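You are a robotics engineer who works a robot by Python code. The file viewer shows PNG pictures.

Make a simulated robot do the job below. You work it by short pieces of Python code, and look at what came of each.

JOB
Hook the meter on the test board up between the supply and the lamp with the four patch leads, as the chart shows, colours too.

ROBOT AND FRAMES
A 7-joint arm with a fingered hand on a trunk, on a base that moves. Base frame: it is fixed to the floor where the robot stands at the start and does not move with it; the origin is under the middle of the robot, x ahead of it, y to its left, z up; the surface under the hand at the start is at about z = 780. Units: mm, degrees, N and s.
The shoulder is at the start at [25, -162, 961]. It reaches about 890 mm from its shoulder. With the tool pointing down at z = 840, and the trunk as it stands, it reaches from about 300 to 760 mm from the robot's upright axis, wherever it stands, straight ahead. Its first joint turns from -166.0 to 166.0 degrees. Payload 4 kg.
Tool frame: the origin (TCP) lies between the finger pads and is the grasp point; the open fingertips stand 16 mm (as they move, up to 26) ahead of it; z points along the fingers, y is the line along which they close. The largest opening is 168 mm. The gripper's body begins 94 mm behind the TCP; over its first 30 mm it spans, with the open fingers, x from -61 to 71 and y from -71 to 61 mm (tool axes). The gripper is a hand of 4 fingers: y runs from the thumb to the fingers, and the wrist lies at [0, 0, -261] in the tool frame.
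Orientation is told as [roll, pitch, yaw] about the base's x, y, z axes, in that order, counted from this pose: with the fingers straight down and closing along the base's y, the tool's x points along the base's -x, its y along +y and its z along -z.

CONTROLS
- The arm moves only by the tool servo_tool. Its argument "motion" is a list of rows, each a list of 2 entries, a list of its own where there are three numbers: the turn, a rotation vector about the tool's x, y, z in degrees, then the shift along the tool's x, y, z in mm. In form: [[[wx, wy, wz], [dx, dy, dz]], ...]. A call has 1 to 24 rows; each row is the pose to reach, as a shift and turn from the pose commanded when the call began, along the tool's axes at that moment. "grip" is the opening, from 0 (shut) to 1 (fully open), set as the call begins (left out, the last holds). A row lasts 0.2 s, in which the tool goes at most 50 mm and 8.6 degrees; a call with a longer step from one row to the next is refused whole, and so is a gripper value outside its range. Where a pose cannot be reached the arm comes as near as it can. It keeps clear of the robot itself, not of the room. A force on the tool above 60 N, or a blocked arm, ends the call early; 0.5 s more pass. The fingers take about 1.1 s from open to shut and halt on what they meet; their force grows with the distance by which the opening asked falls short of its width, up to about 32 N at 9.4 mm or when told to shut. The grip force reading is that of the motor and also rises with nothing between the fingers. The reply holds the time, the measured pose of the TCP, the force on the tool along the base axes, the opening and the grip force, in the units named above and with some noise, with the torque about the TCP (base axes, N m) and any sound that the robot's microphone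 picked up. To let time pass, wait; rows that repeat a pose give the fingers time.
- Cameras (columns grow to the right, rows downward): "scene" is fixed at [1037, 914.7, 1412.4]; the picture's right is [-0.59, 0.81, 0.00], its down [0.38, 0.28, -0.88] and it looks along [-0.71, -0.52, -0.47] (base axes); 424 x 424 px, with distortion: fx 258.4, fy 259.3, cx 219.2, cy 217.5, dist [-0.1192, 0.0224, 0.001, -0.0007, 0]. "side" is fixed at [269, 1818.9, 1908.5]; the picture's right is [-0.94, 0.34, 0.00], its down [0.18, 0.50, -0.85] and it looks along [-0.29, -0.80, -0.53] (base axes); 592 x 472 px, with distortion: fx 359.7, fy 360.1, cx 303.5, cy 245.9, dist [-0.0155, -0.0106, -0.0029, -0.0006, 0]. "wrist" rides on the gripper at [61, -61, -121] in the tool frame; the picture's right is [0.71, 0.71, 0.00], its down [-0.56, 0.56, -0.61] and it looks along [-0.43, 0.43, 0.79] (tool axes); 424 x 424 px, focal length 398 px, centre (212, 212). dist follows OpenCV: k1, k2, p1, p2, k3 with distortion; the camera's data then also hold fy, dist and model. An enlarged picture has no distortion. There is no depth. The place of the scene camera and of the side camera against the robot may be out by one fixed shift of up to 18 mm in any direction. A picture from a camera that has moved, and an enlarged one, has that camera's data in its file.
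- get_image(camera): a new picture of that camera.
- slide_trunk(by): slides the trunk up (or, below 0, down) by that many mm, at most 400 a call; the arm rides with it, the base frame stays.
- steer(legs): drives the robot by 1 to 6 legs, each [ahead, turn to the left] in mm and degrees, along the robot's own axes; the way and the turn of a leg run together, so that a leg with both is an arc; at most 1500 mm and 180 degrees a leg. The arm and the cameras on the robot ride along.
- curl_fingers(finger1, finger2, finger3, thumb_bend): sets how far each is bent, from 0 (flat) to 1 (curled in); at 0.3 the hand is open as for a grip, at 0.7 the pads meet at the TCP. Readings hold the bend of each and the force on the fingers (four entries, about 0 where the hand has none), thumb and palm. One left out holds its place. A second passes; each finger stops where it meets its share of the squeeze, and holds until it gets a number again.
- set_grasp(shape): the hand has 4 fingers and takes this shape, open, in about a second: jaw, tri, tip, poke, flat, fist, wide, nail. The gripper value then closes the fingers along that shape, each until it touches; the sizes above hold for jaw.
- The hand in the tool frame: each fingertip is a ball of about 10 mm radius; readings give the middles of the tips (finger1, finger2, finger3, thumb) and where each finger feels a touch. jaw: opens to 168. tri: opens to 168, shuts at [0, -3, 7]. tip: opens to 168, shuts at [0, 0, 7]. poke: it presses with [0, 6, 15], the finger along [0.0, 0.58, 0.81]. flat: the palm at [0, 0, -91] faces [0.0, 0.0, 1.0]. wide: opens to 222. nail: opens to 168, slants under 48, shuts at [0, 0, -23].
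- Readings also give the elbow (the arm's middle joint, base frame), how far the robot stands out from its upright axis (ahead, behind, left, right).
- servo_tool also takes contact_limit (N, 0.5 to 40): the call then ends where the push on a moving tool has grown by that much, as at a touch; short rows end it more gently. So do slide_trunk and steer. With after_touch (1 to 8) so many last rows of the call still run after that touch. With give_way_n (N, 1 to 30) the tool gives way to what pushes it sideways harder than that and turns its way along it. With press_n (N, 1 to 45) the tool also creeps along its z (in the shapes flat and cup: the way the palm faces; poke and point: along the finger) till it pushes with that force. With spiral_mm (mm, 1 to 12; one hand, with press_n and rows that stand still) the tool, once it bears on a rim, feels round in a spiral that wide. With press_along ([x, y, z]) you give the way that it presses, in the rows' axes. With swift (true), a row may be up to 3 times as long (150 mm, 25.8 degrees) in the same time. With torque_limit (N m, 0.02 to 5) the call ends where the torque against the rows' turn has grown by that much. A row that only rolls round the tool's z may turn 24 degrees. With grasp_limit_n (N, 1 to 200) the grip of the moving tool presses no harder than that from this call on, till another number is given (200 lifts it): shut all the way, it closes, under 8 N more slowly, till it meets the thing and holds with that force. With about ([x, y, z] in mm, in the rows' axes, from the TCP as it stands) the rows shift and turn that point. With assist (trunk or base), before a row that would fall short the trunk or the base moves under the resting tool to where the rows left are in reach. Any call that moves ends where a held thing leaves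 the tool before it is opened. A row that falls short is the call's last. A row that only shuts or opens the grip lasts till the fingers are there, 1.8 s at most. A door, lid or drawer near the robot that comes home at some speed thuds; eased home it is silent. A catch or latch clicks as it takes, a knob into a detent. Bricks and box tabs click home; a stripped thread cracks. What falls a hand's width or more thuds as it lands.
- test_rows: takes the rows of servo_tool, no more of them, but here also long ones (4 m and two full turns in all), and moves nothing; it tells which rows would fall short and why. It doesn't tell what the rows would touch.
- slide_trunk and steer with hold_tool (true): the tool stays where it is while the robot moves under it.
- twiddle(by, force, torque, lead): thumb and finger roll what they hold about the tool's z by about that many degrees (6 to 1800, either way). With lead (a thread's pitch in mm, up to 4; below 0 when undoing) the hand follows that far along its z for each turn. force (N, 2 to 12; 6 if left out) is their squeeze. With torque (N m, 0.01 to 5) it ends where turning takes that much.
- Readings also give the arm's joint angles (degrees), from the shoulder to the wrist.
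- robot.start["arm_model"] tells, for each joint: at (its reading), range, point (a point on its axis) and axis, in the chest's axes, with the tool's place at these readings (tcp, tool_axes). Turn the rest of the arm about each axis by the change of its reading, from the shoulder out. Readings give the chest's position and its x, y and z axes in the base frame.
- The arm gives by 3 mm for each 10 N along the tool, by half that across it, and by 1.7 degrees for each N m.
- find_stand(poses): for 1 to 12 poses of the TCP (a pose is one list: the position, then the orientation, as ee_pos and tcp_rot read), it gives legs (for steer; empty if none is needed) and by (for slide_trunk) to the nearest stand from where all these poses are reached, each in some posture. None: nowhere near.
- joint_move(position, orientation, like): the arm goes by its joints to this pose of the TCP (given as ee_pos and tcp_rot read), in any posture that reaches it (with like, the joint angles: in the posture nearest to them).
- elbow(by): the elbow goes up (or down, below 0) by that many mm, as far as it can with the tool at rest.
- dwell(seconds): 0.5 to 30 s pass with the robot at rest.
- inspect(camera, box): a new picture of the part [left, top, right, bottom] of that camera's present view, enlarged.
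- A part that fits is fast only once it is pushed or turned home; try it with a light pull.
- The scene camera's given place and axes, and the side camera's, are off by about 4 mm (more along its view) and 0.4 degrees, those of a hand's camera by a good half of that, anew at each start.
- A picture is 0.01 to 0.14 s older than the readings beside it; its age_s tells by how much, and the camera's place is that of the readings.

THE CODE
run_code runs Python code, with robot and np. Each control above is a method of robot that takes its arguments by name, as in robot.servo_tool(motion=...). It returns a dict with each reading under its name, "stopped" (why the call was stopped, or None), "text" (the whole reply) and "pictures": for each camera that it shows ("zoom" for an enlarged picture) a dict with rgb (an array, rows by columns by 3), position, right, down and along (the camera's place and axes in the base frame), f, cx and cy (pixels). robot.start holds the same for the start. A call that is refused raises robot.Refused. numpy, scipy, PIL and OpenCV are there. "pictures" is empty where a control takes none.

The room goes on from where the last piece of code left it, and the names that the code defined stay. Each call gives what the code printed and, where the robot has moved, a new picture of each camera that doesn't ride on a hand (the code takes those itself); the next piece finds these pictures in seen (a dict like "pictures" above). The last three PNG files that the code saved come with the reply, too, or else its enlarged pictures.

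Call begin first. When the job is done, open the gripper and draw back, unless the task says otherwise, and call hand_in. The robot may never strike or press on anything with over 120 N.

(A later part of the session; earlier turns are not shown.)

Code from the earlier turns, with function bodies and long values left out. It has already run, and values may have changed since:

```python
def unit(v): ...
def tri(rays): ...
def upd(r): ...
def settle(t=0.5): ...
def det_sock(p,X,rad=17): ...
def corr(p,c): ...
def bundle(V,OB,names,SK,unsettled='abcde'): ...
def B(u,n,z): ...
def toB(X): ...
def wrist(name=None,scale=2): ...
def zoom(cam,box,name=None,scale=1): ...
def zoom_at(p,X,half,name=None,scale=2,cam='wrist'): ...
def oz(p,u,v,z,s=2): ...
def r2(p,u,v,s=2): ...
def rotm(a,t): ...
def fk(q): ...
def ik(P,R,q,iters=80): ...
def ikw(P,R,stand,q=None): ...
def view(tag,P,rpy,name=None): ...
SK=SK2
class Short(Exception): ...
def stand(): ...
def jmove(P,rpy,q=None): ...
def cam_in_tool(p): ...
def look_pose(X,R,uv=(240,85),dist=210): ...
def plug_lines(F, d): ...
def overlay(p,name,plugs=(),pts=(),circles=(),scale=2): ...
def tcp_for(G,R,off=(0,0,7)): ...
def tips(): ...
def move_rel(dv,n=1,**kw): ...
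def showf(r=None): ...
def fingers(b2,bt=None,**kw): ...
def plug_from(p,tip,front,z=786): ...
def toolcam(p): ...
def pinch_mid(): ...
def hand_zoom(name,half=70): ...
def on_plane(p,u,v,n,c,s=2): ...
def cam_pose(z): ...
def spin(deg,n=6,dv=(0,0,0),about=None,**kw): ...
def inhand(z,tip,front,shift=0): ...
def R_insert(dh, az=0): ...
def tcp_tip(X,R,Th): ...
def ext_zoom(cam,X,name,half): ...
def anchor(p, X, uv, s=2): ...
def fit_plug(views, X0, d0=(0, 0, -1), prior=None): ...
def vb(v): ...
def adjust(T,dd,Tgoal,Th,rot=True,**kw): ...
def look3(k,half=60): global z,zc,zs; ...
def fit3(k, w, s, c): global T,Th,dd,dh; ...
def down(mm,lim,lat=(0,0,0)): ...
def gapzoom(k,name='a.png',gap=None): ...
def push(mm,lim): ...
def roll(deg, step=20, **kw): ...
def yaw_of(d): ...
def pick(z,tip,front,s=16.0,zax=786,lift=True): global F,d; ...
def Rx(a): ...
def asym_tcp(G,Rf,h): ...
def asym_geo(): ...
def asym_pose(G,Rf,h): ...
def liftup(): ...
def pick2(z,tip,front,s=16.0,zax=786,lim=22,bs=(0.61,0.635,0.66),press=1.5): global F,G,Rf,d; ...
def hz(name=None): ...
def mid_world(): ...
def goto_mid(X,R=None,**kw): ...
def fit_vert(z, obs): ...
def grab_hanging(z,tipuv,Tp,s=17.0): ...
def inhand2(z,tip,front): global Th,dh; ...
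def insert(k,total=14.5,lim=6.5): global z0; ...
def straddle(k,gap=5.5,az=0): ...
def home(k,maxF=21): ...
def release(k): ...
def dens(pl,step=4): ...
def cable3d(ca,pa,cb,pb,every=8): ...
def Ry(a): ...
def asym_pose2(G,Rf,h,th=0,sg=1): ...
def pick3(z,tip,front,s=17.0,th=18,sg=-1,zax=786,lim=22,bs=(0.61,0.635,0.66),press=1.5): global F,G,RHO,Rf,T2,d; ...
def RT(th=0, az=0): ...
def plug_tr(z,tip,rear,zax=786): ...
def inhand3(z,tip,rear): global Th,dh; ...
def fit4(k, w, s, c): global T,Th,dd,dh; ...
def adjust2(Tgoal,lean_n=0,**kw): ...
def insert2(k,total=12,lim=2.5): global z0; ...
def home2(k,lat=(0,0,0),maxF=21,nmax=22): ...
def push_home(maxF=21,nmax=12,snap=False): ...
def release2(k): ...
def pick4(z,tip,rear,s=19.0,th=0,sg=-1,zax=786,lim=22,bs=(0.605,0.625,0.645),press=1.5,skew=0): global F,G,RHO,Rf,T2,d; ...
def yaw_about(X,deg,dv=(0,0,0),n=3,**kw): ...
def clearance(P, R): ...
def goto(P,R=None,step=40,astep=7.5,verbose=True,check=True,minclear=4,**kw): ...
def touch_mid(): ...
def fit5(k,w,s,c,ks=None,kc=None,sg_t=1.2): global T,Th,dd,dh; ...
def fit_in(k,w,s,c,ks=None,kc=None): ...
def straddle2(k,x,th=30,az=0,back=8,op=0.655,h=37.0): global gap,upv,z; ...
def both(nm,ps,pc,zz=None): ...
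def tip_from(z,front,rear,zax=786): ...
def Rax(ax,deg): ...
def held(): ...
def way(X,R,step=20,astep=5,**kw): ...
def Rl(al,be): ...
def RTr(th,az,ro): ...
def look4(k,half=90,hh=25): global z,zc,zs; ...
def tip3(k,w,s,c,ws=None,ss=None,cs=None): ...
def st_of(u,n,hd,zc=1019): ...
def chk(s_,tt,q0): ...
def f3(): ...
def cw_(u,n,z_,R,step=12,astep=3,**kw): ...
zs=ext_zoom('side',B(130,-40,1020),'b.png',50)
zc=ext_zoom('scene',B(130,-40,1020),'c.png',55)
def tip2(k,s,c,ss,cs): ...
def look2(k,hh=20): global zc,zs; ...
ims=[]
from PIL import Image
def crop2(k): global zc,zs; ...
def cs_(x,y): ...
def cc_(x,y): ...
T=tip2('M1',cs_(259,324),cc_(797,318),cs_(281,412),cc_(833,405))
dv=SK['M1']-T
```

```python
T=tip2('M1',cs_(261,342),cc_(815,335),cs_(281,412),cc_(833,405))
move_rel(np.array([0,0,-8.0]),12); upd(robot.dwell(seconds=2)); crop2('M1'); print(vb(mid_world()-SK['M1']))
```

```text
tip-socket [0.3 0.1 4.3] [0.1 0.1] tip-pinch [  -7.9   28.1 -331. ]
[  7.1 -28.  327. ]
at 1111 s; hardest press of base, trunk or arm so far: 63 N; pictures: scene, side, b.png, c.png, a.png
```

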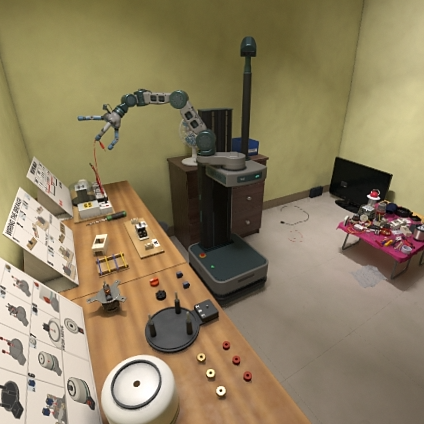

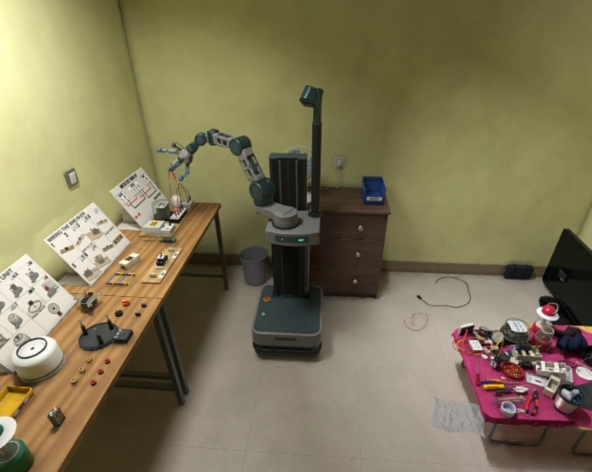

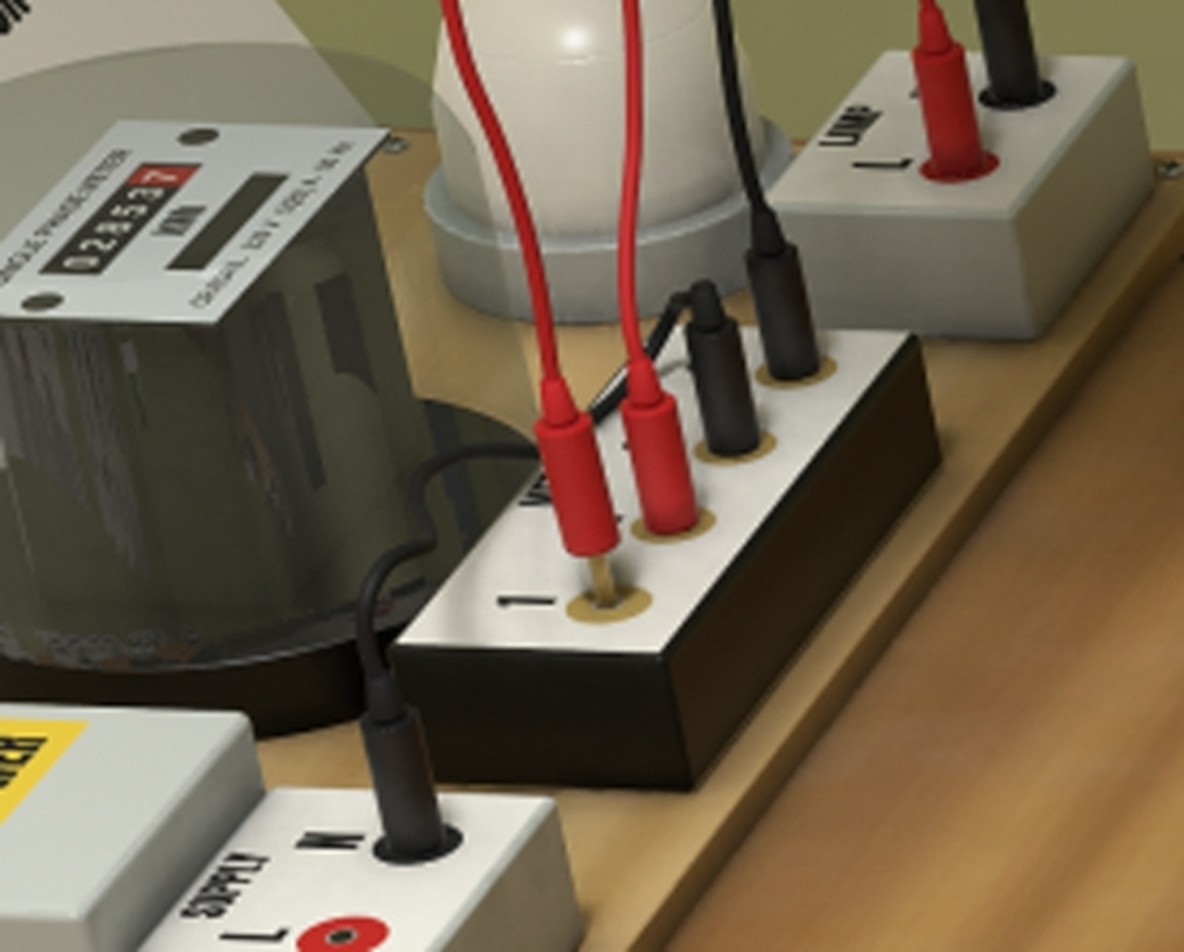

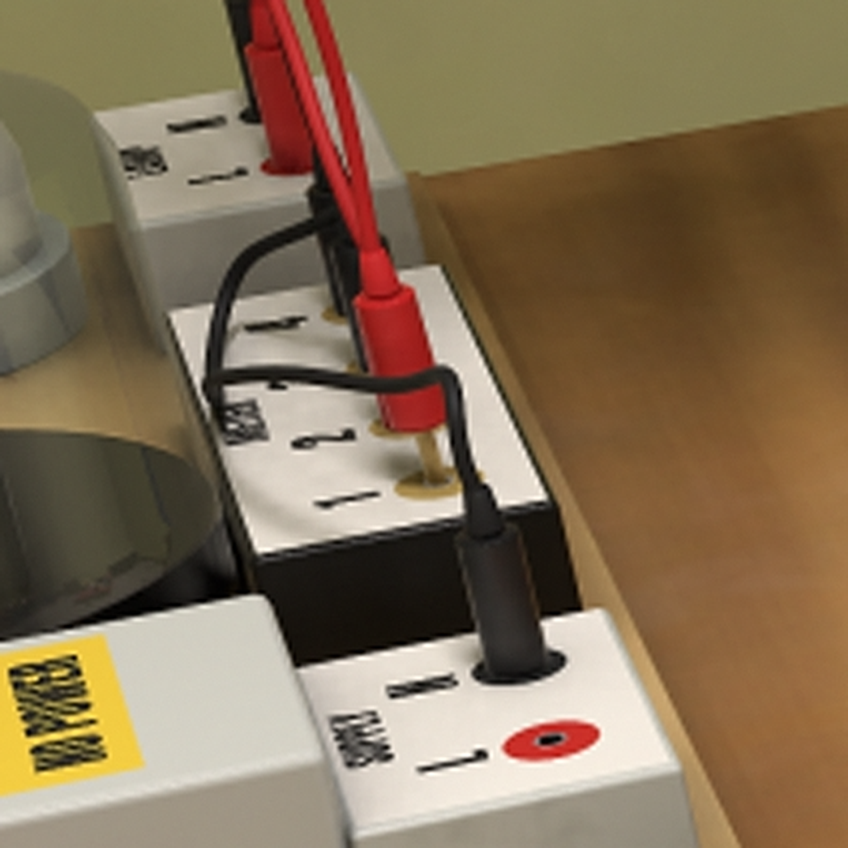

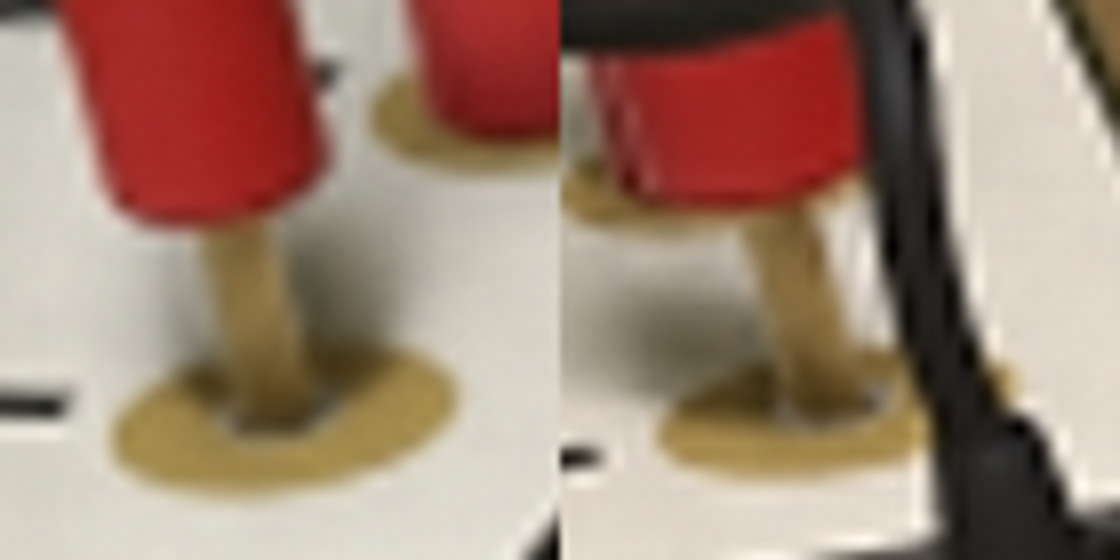

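```python
def look5():
    global zs,zc
    zs=ext_zoom('side',B(70,-10,930),'b.png',36); zc=ext_zoom('scene',B(70,-10,930),'c.png',38)
cw_(20,-35,1135,RTr(42,0,12),3,1); cw_(70,-50,1095,RTr(40,0,6),5,1); settle(1); look5()
```

```text
(20, -35, 1135) [0.2, 10.9, 7.7] [-0.3, -9.8, 6.8] [123.6, -3.5, 20.4, 81.5, -34.8, 31.4, 97.0]  []
(70, -50, 1095) [0.2, 10.9, 7.7] [-0.3, -9.8, 6.8] [117.2, -5.2, 10.7, 104.1, -20.6, 16.8, 86.0]  []
at 1118 s; hardest press of base, trunk or arm so far: 63 N; pictures: scene, side, b.png, c.png
```

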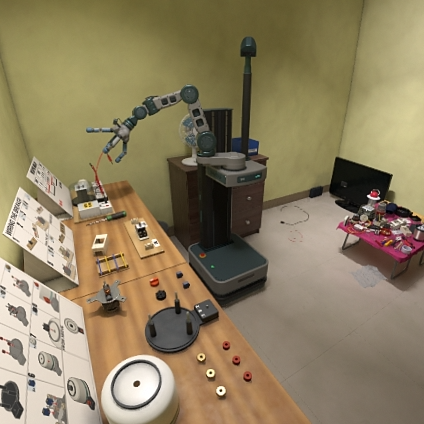

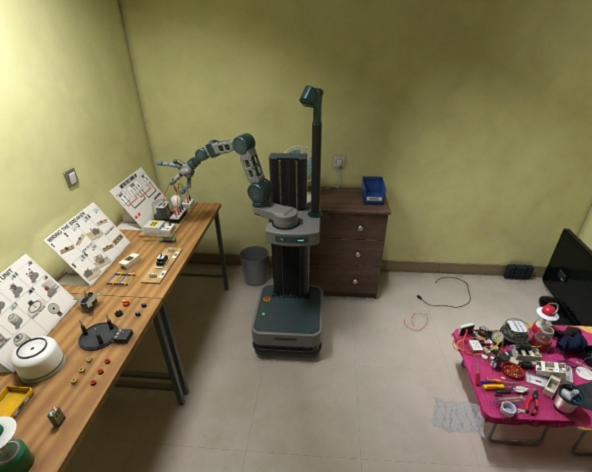

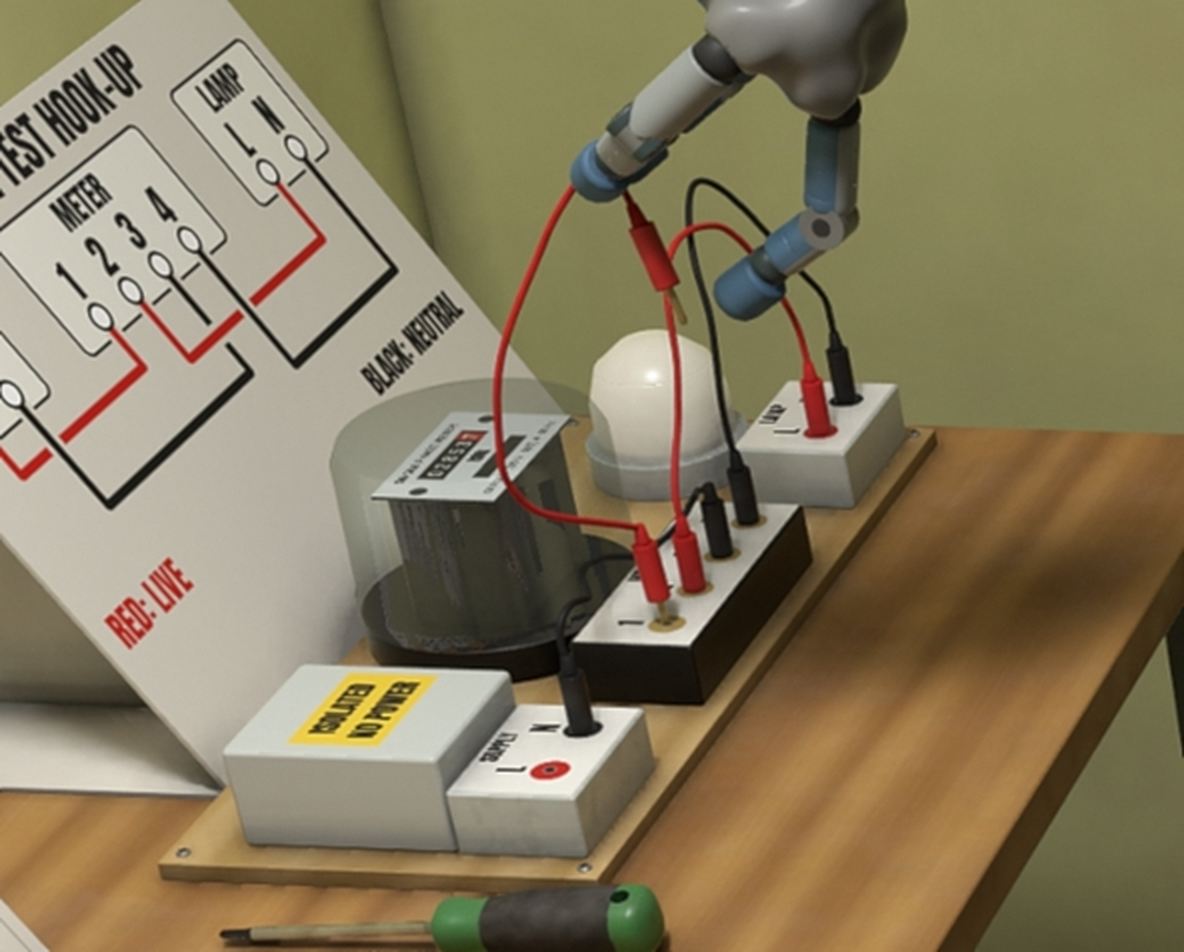

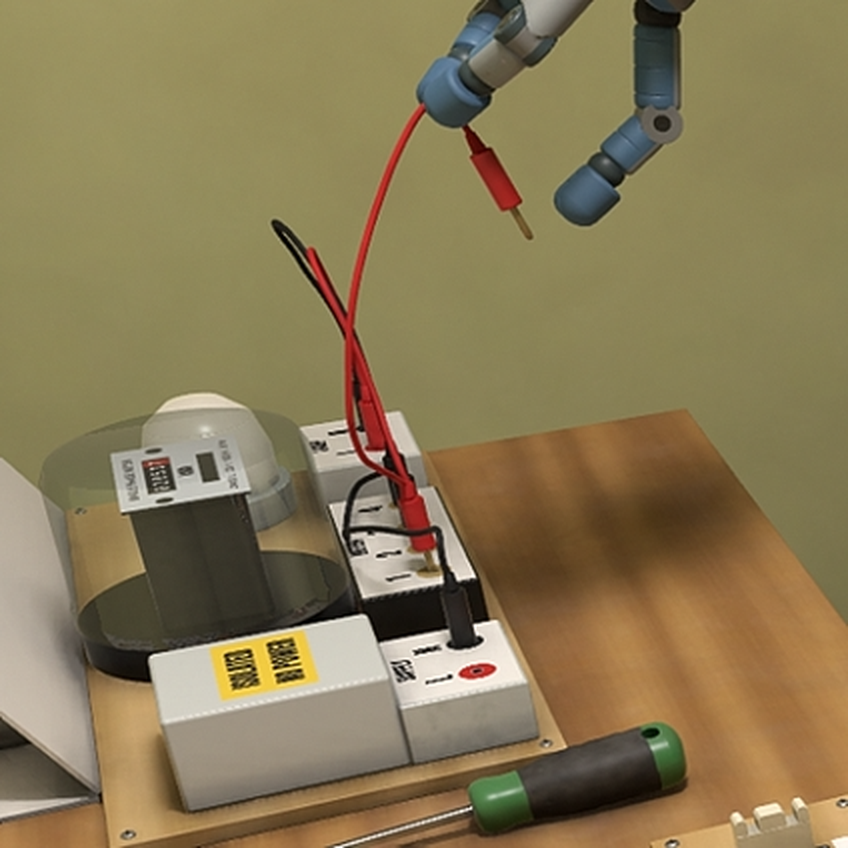

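```python
cw_(125,-55,1030,RTr(35,0,2),5,1); cw_(148,-40,965,RTr(25,0,0),5,1); settle(1); 
zs=ext_zoom('side',B(110,-10,890),'b.png',26); zc=ext_zoom('scene',B(110,-10,890),'c.png',28); p=wrist('a.png'); print([np.round(toB(t)).tolist() for t in tips()])
```

```text
(125, -55, 1030) [0.2, 10.9, 7.7] [-0.3, -9.8, 6.8] [110.6, -6.4, 10.7, 122.0, -12.9, -6.6, 82.1]  []
(148, -40, 965) [0.2, 10.9, 7.7] [-0.3, -9.8, 6.8] [107.1, -6.4, 26.1, 128.4, -11.6, -38.5, 78.7]  []
[[146.0, -7.0, 1088.0], [136.0, -40.0, 964.0], [147.0, -73.0, 897.0], [157.0, -41.0, 964.0]]
at 1126 s; hardest press of base, trunk or arm so far: 63 N; pictures: scene, side, b.png, c.png, a.png
```

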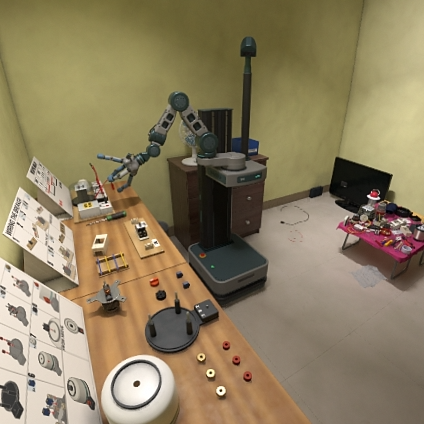

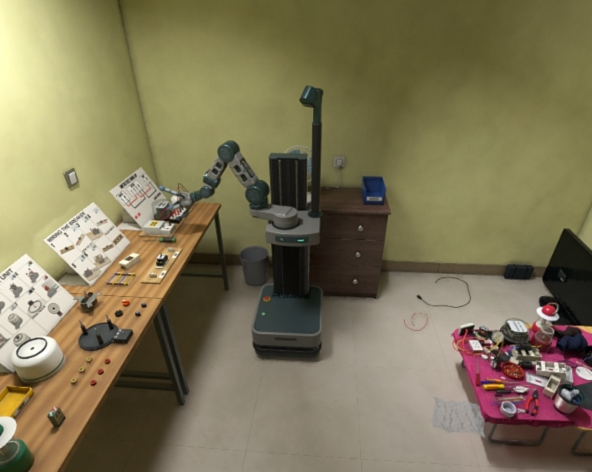

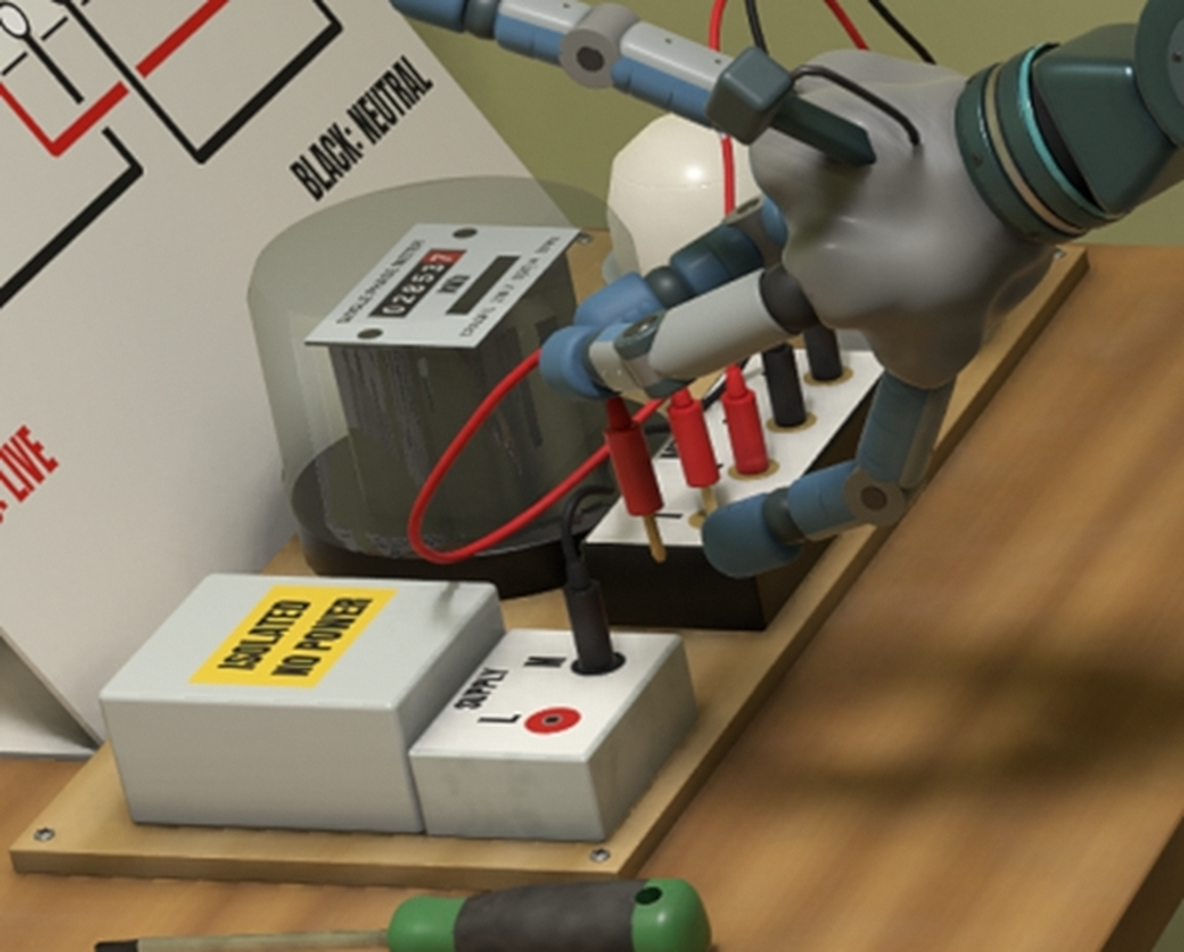

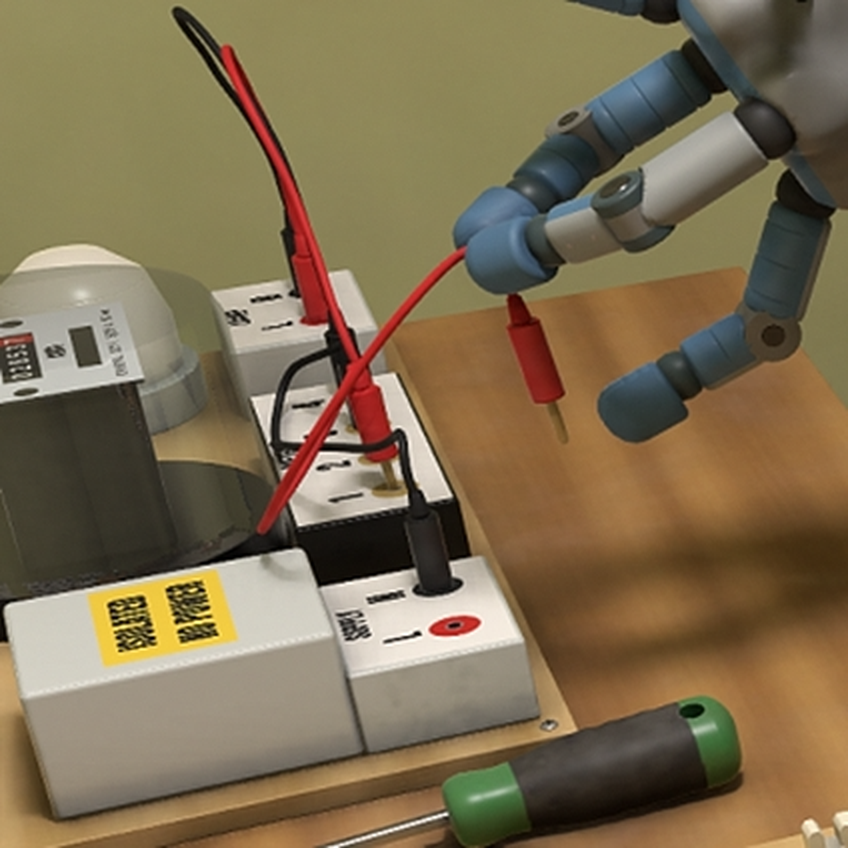

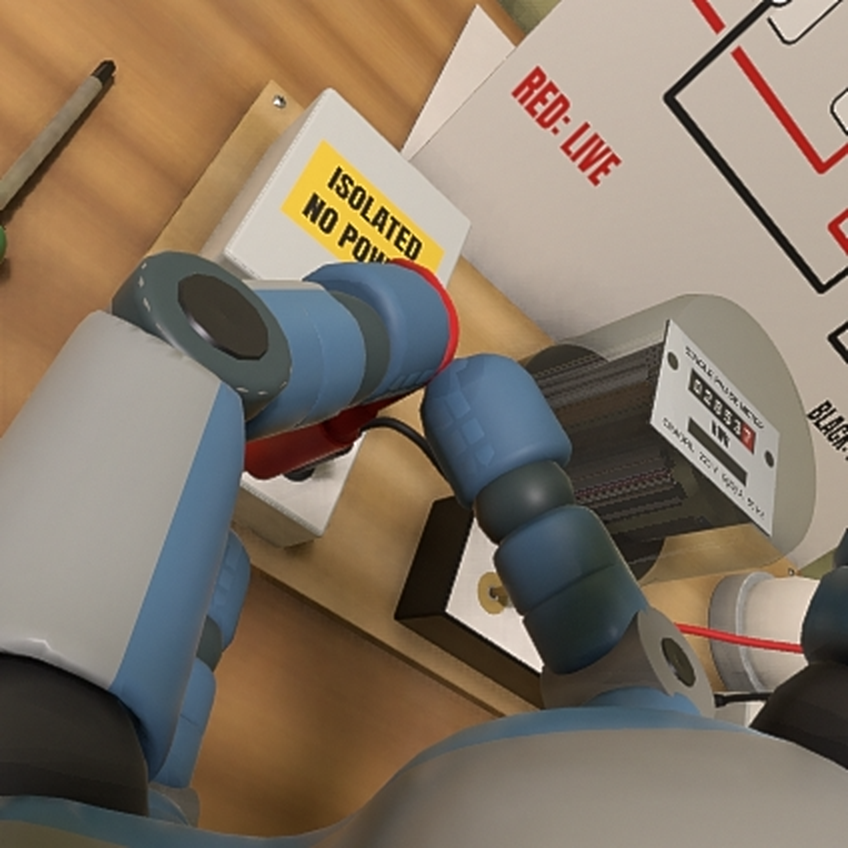

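```python
def plug2(k,s,c,ss,cs):
    ca=anchor(zs,SK[k],ss); cb=anchor(zc,SK[k],cs)
    A,e=tri([r2(ca,*s[0]),r2(cb,*c[0])]); Bq,e2=tri([r2(ca,*s[1]),r2(cb,*c[1])]); dd_=unit(A-Bq)
    print('tip-socket',vb(A-SK[k]),'len %.1f'%np.linalg.norm(A-Bq),'pin leans toward (u,n)',np.degrees(vb(dd_)[:2]),np.round([e[0],e2[0]],1),'tip-pinch',vb(A-mid_world())); return A,dd_
T,dd=plug2('SL',((658,555),(617,402)),((562,437),(515,297)),(552,720),(455,625))
r=upd(robot.curl_fingers(finger3=0.2)); showf(); print(r['fingertips'])
off=T-mid_world()
X=SK['SL']+[0,0,25]-off; u_,n_,z_=toB(X)
cw_(u_,n_,z_,RTr(22,0,0),4,1,contact_limit=3); settle(1.5); print([np.round(toB(t)).tolist() for t in tips()])
zs=ext_zoom('side',B(100,0,860),'b.png',20); zc=ext_zoom('scene',B(100,0,860),'c.png',20); p=wrist('a.png')
```

```text
tip-socket [  2.2 -50.3  66. ] len 54.4 pin leans toward (u,n) [ 5.5 -5.5] [0.3 0.7] tip-pinch [  4.2  -9.9 -75.1]
F [-0.8, -0.9, 0.4] gf 0.0 bend 0.7 0.7 ff [0.0, 0.0, 0.0, 0.1, 0.0, 0.1] tips [0.2, 10.9, 7.7] [-0.3, -9.8, 6.8] z 964.3 964.3 touch [] 
[[125.9, 0.1, -15.3], [0.2, 10.9, 7.7], [-97.1, 0.0, 4.4], [-0.3, -9.8, 6.8]]
(np.float64(144.2284233797566), np.float64(10.198324083326028), np.float64(923.2890228004068)) [0.2, 10.9, 7.7] [-0.3, -9.8, 6.8] [106.0, -5.5, 41.8, 115.0, -12.3, -43.7, 77.4]  []
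[[143.0, 36.0, 1048.0], [132.0, 10.0, 923.0], [142.0, -37.0, 826.0], [153.0, 9.0, 923.0]]
at 1133 s; hardest press of base, trunk or arm so far: 63 N; pictures: scene, side, b.png, c.png, a.png
```

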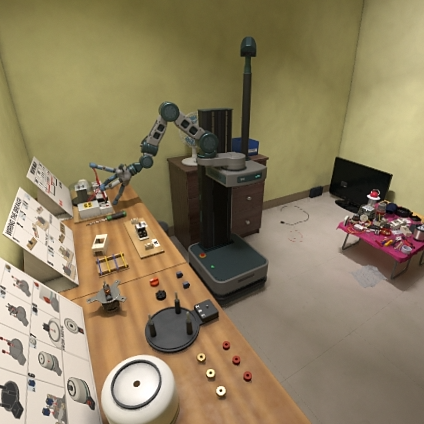

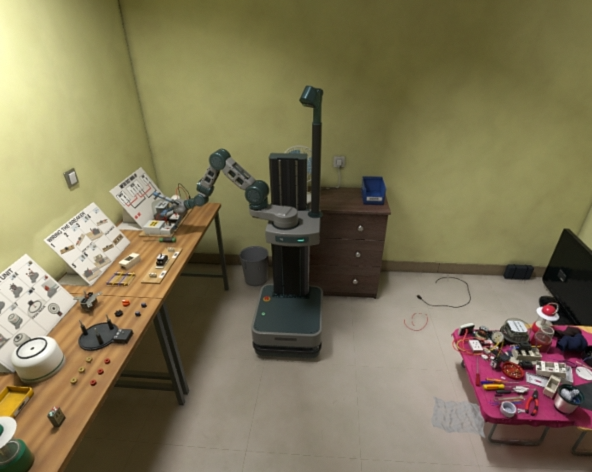

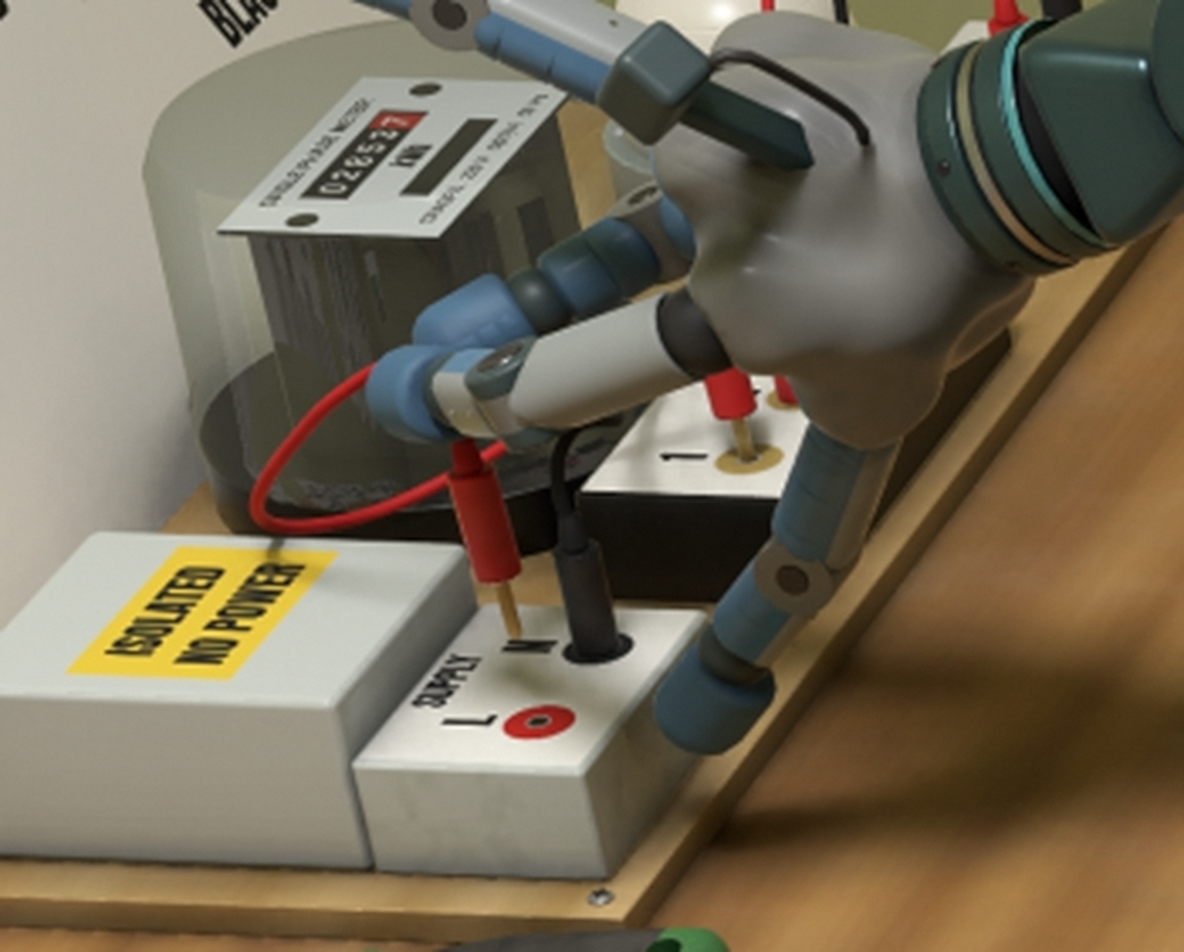

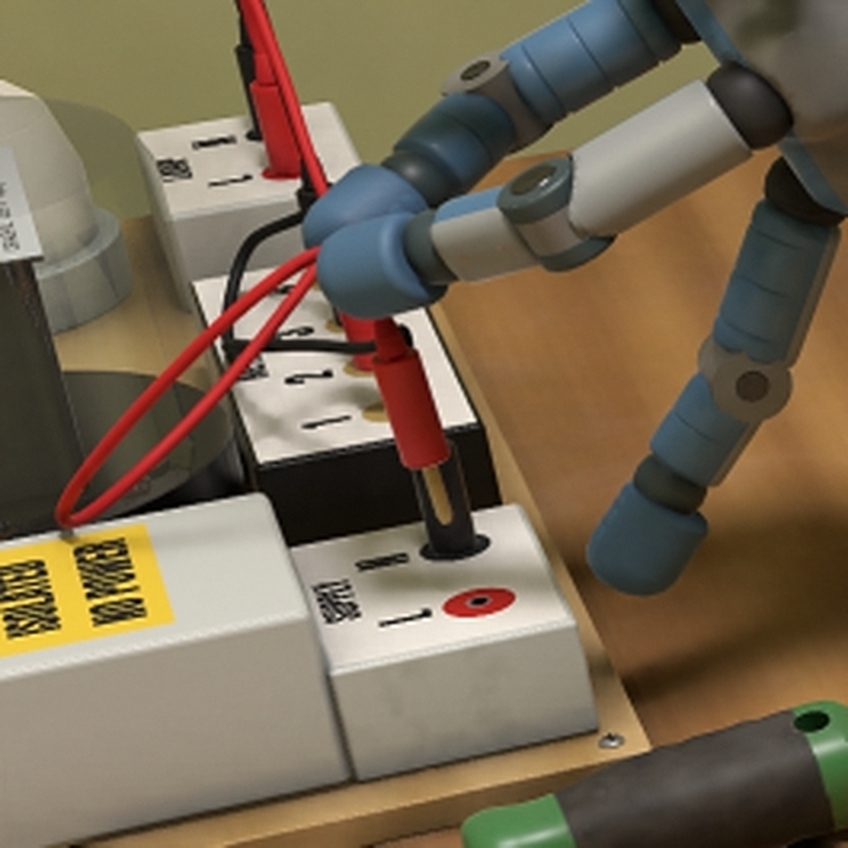

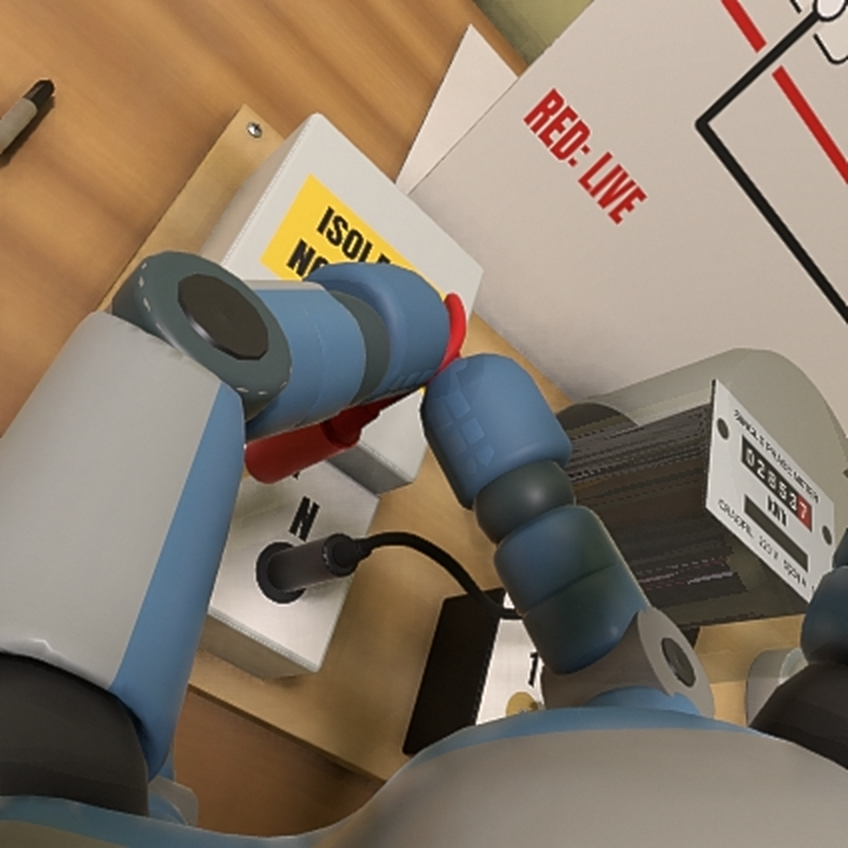

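```python
T,dd=plug2('SL',((514,633),(474,474)),((446,519),(394,357)),(539,721),(479,601))
dv=SK['SL']+[0,0,6]-T
move_rel(dv,10,contact_limit=2); settle(1.5); showf(); print([np.round(toB(t)).tolist() for t in tips()]); crop2('SL')
```

```text
tip-socket [-3.7  3.2 23.5] len 45.1 pin leans toward (u,n) [ 4.9 -3.7] [0.3 0.4] tip-pinch [  2.5  -6.4 -75.9]
F [0.7, 0.2, -0.1] gf 0.1 bend 0.7 0.7 ff [0.0, 0.0, 0.0, 0.0, 0.0, 0.0] tips [0.2, 10.9, 7.7] [-0.3, -9.8, 6.8] z 904.3 904.1 touch [] 
[[148.0, 35.0, 1029.0], [137.0, 9.0, 904.0], [148.0, -38.0, 808.0], [158.0, 8.0, 904.0]]
at 1136 s; hardest press of base, trunk or arm so far: 63 N; pictures: scene, side, b.png, c.png, a.png
```

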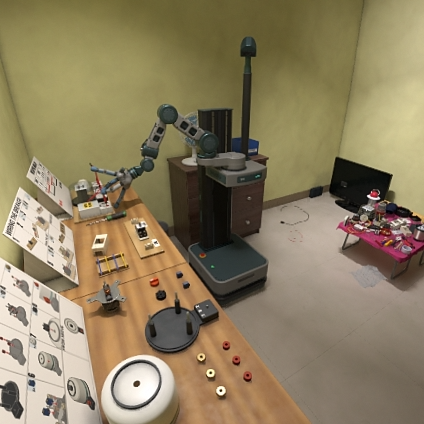

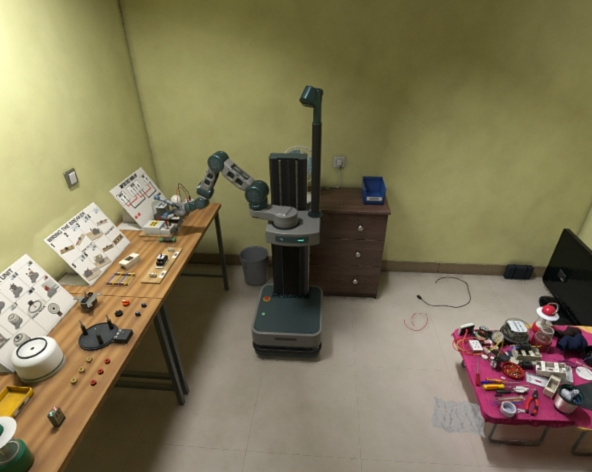

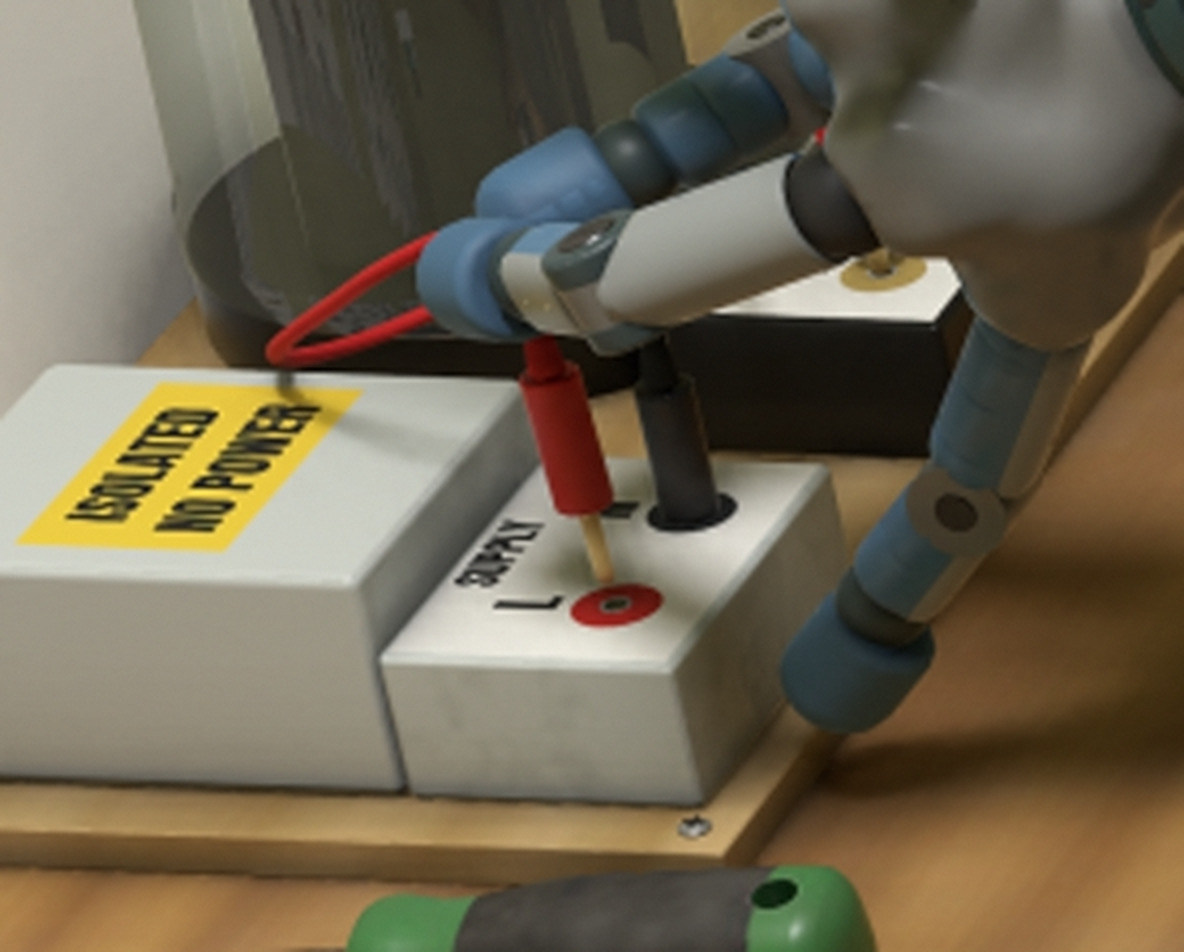

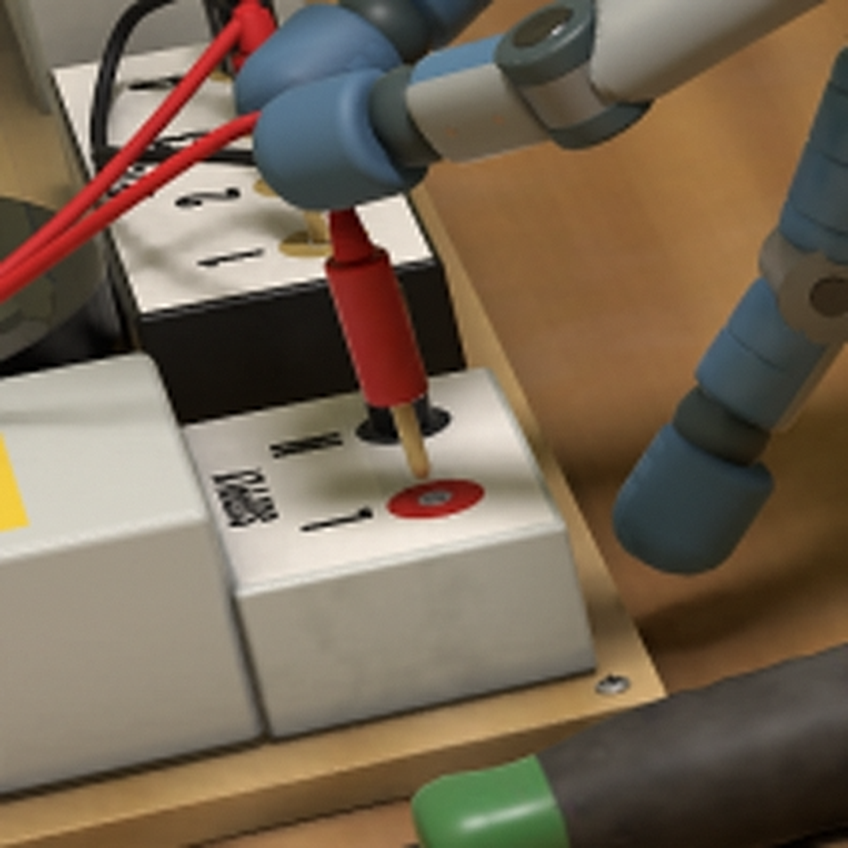

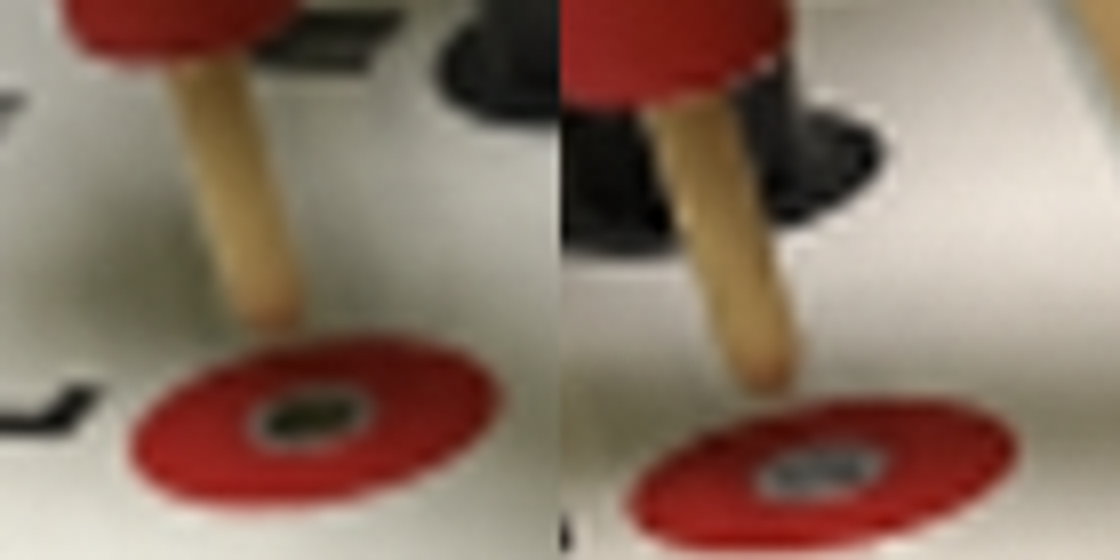

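```python
T=tip2('SL',cs_(266,296),cc_(762,355),cs_(311,418),cc_(821,471))
dv=SK['SL']+[0,0,3.3]-T
move_rel(dv,4,contact_limit=2); settle(1); showf(); print([np.round(toB(t)).tolist() for t in tips()]); crop2('SL')
```

```text
tip-socket [-1.   1.4  6.4] [0.1 0.1] tip-pinch [  0.1  -7.  -74.5]
F [-0.1, 0.0, -0.4] gf 0.1 bend 0.7 0.7 ff [0.0, 0.0, 0.0, 0.0, 0.0, 0.0] tips [0.2, 10.9, 7.7] [-0.3, -9.8, 6.8] z 901.5 901.3 touch [] 
[[149.0, 32.0, 1027.0], [138.0, 6.0, 902.0], [148.0, -41.0, 805.0], [159.0, 5.0, 901.0]]
at 1138 s; hardest press of base, trunk or arm so far: 63 N; pictures: scene, side, b.png, c.png, a.png
```

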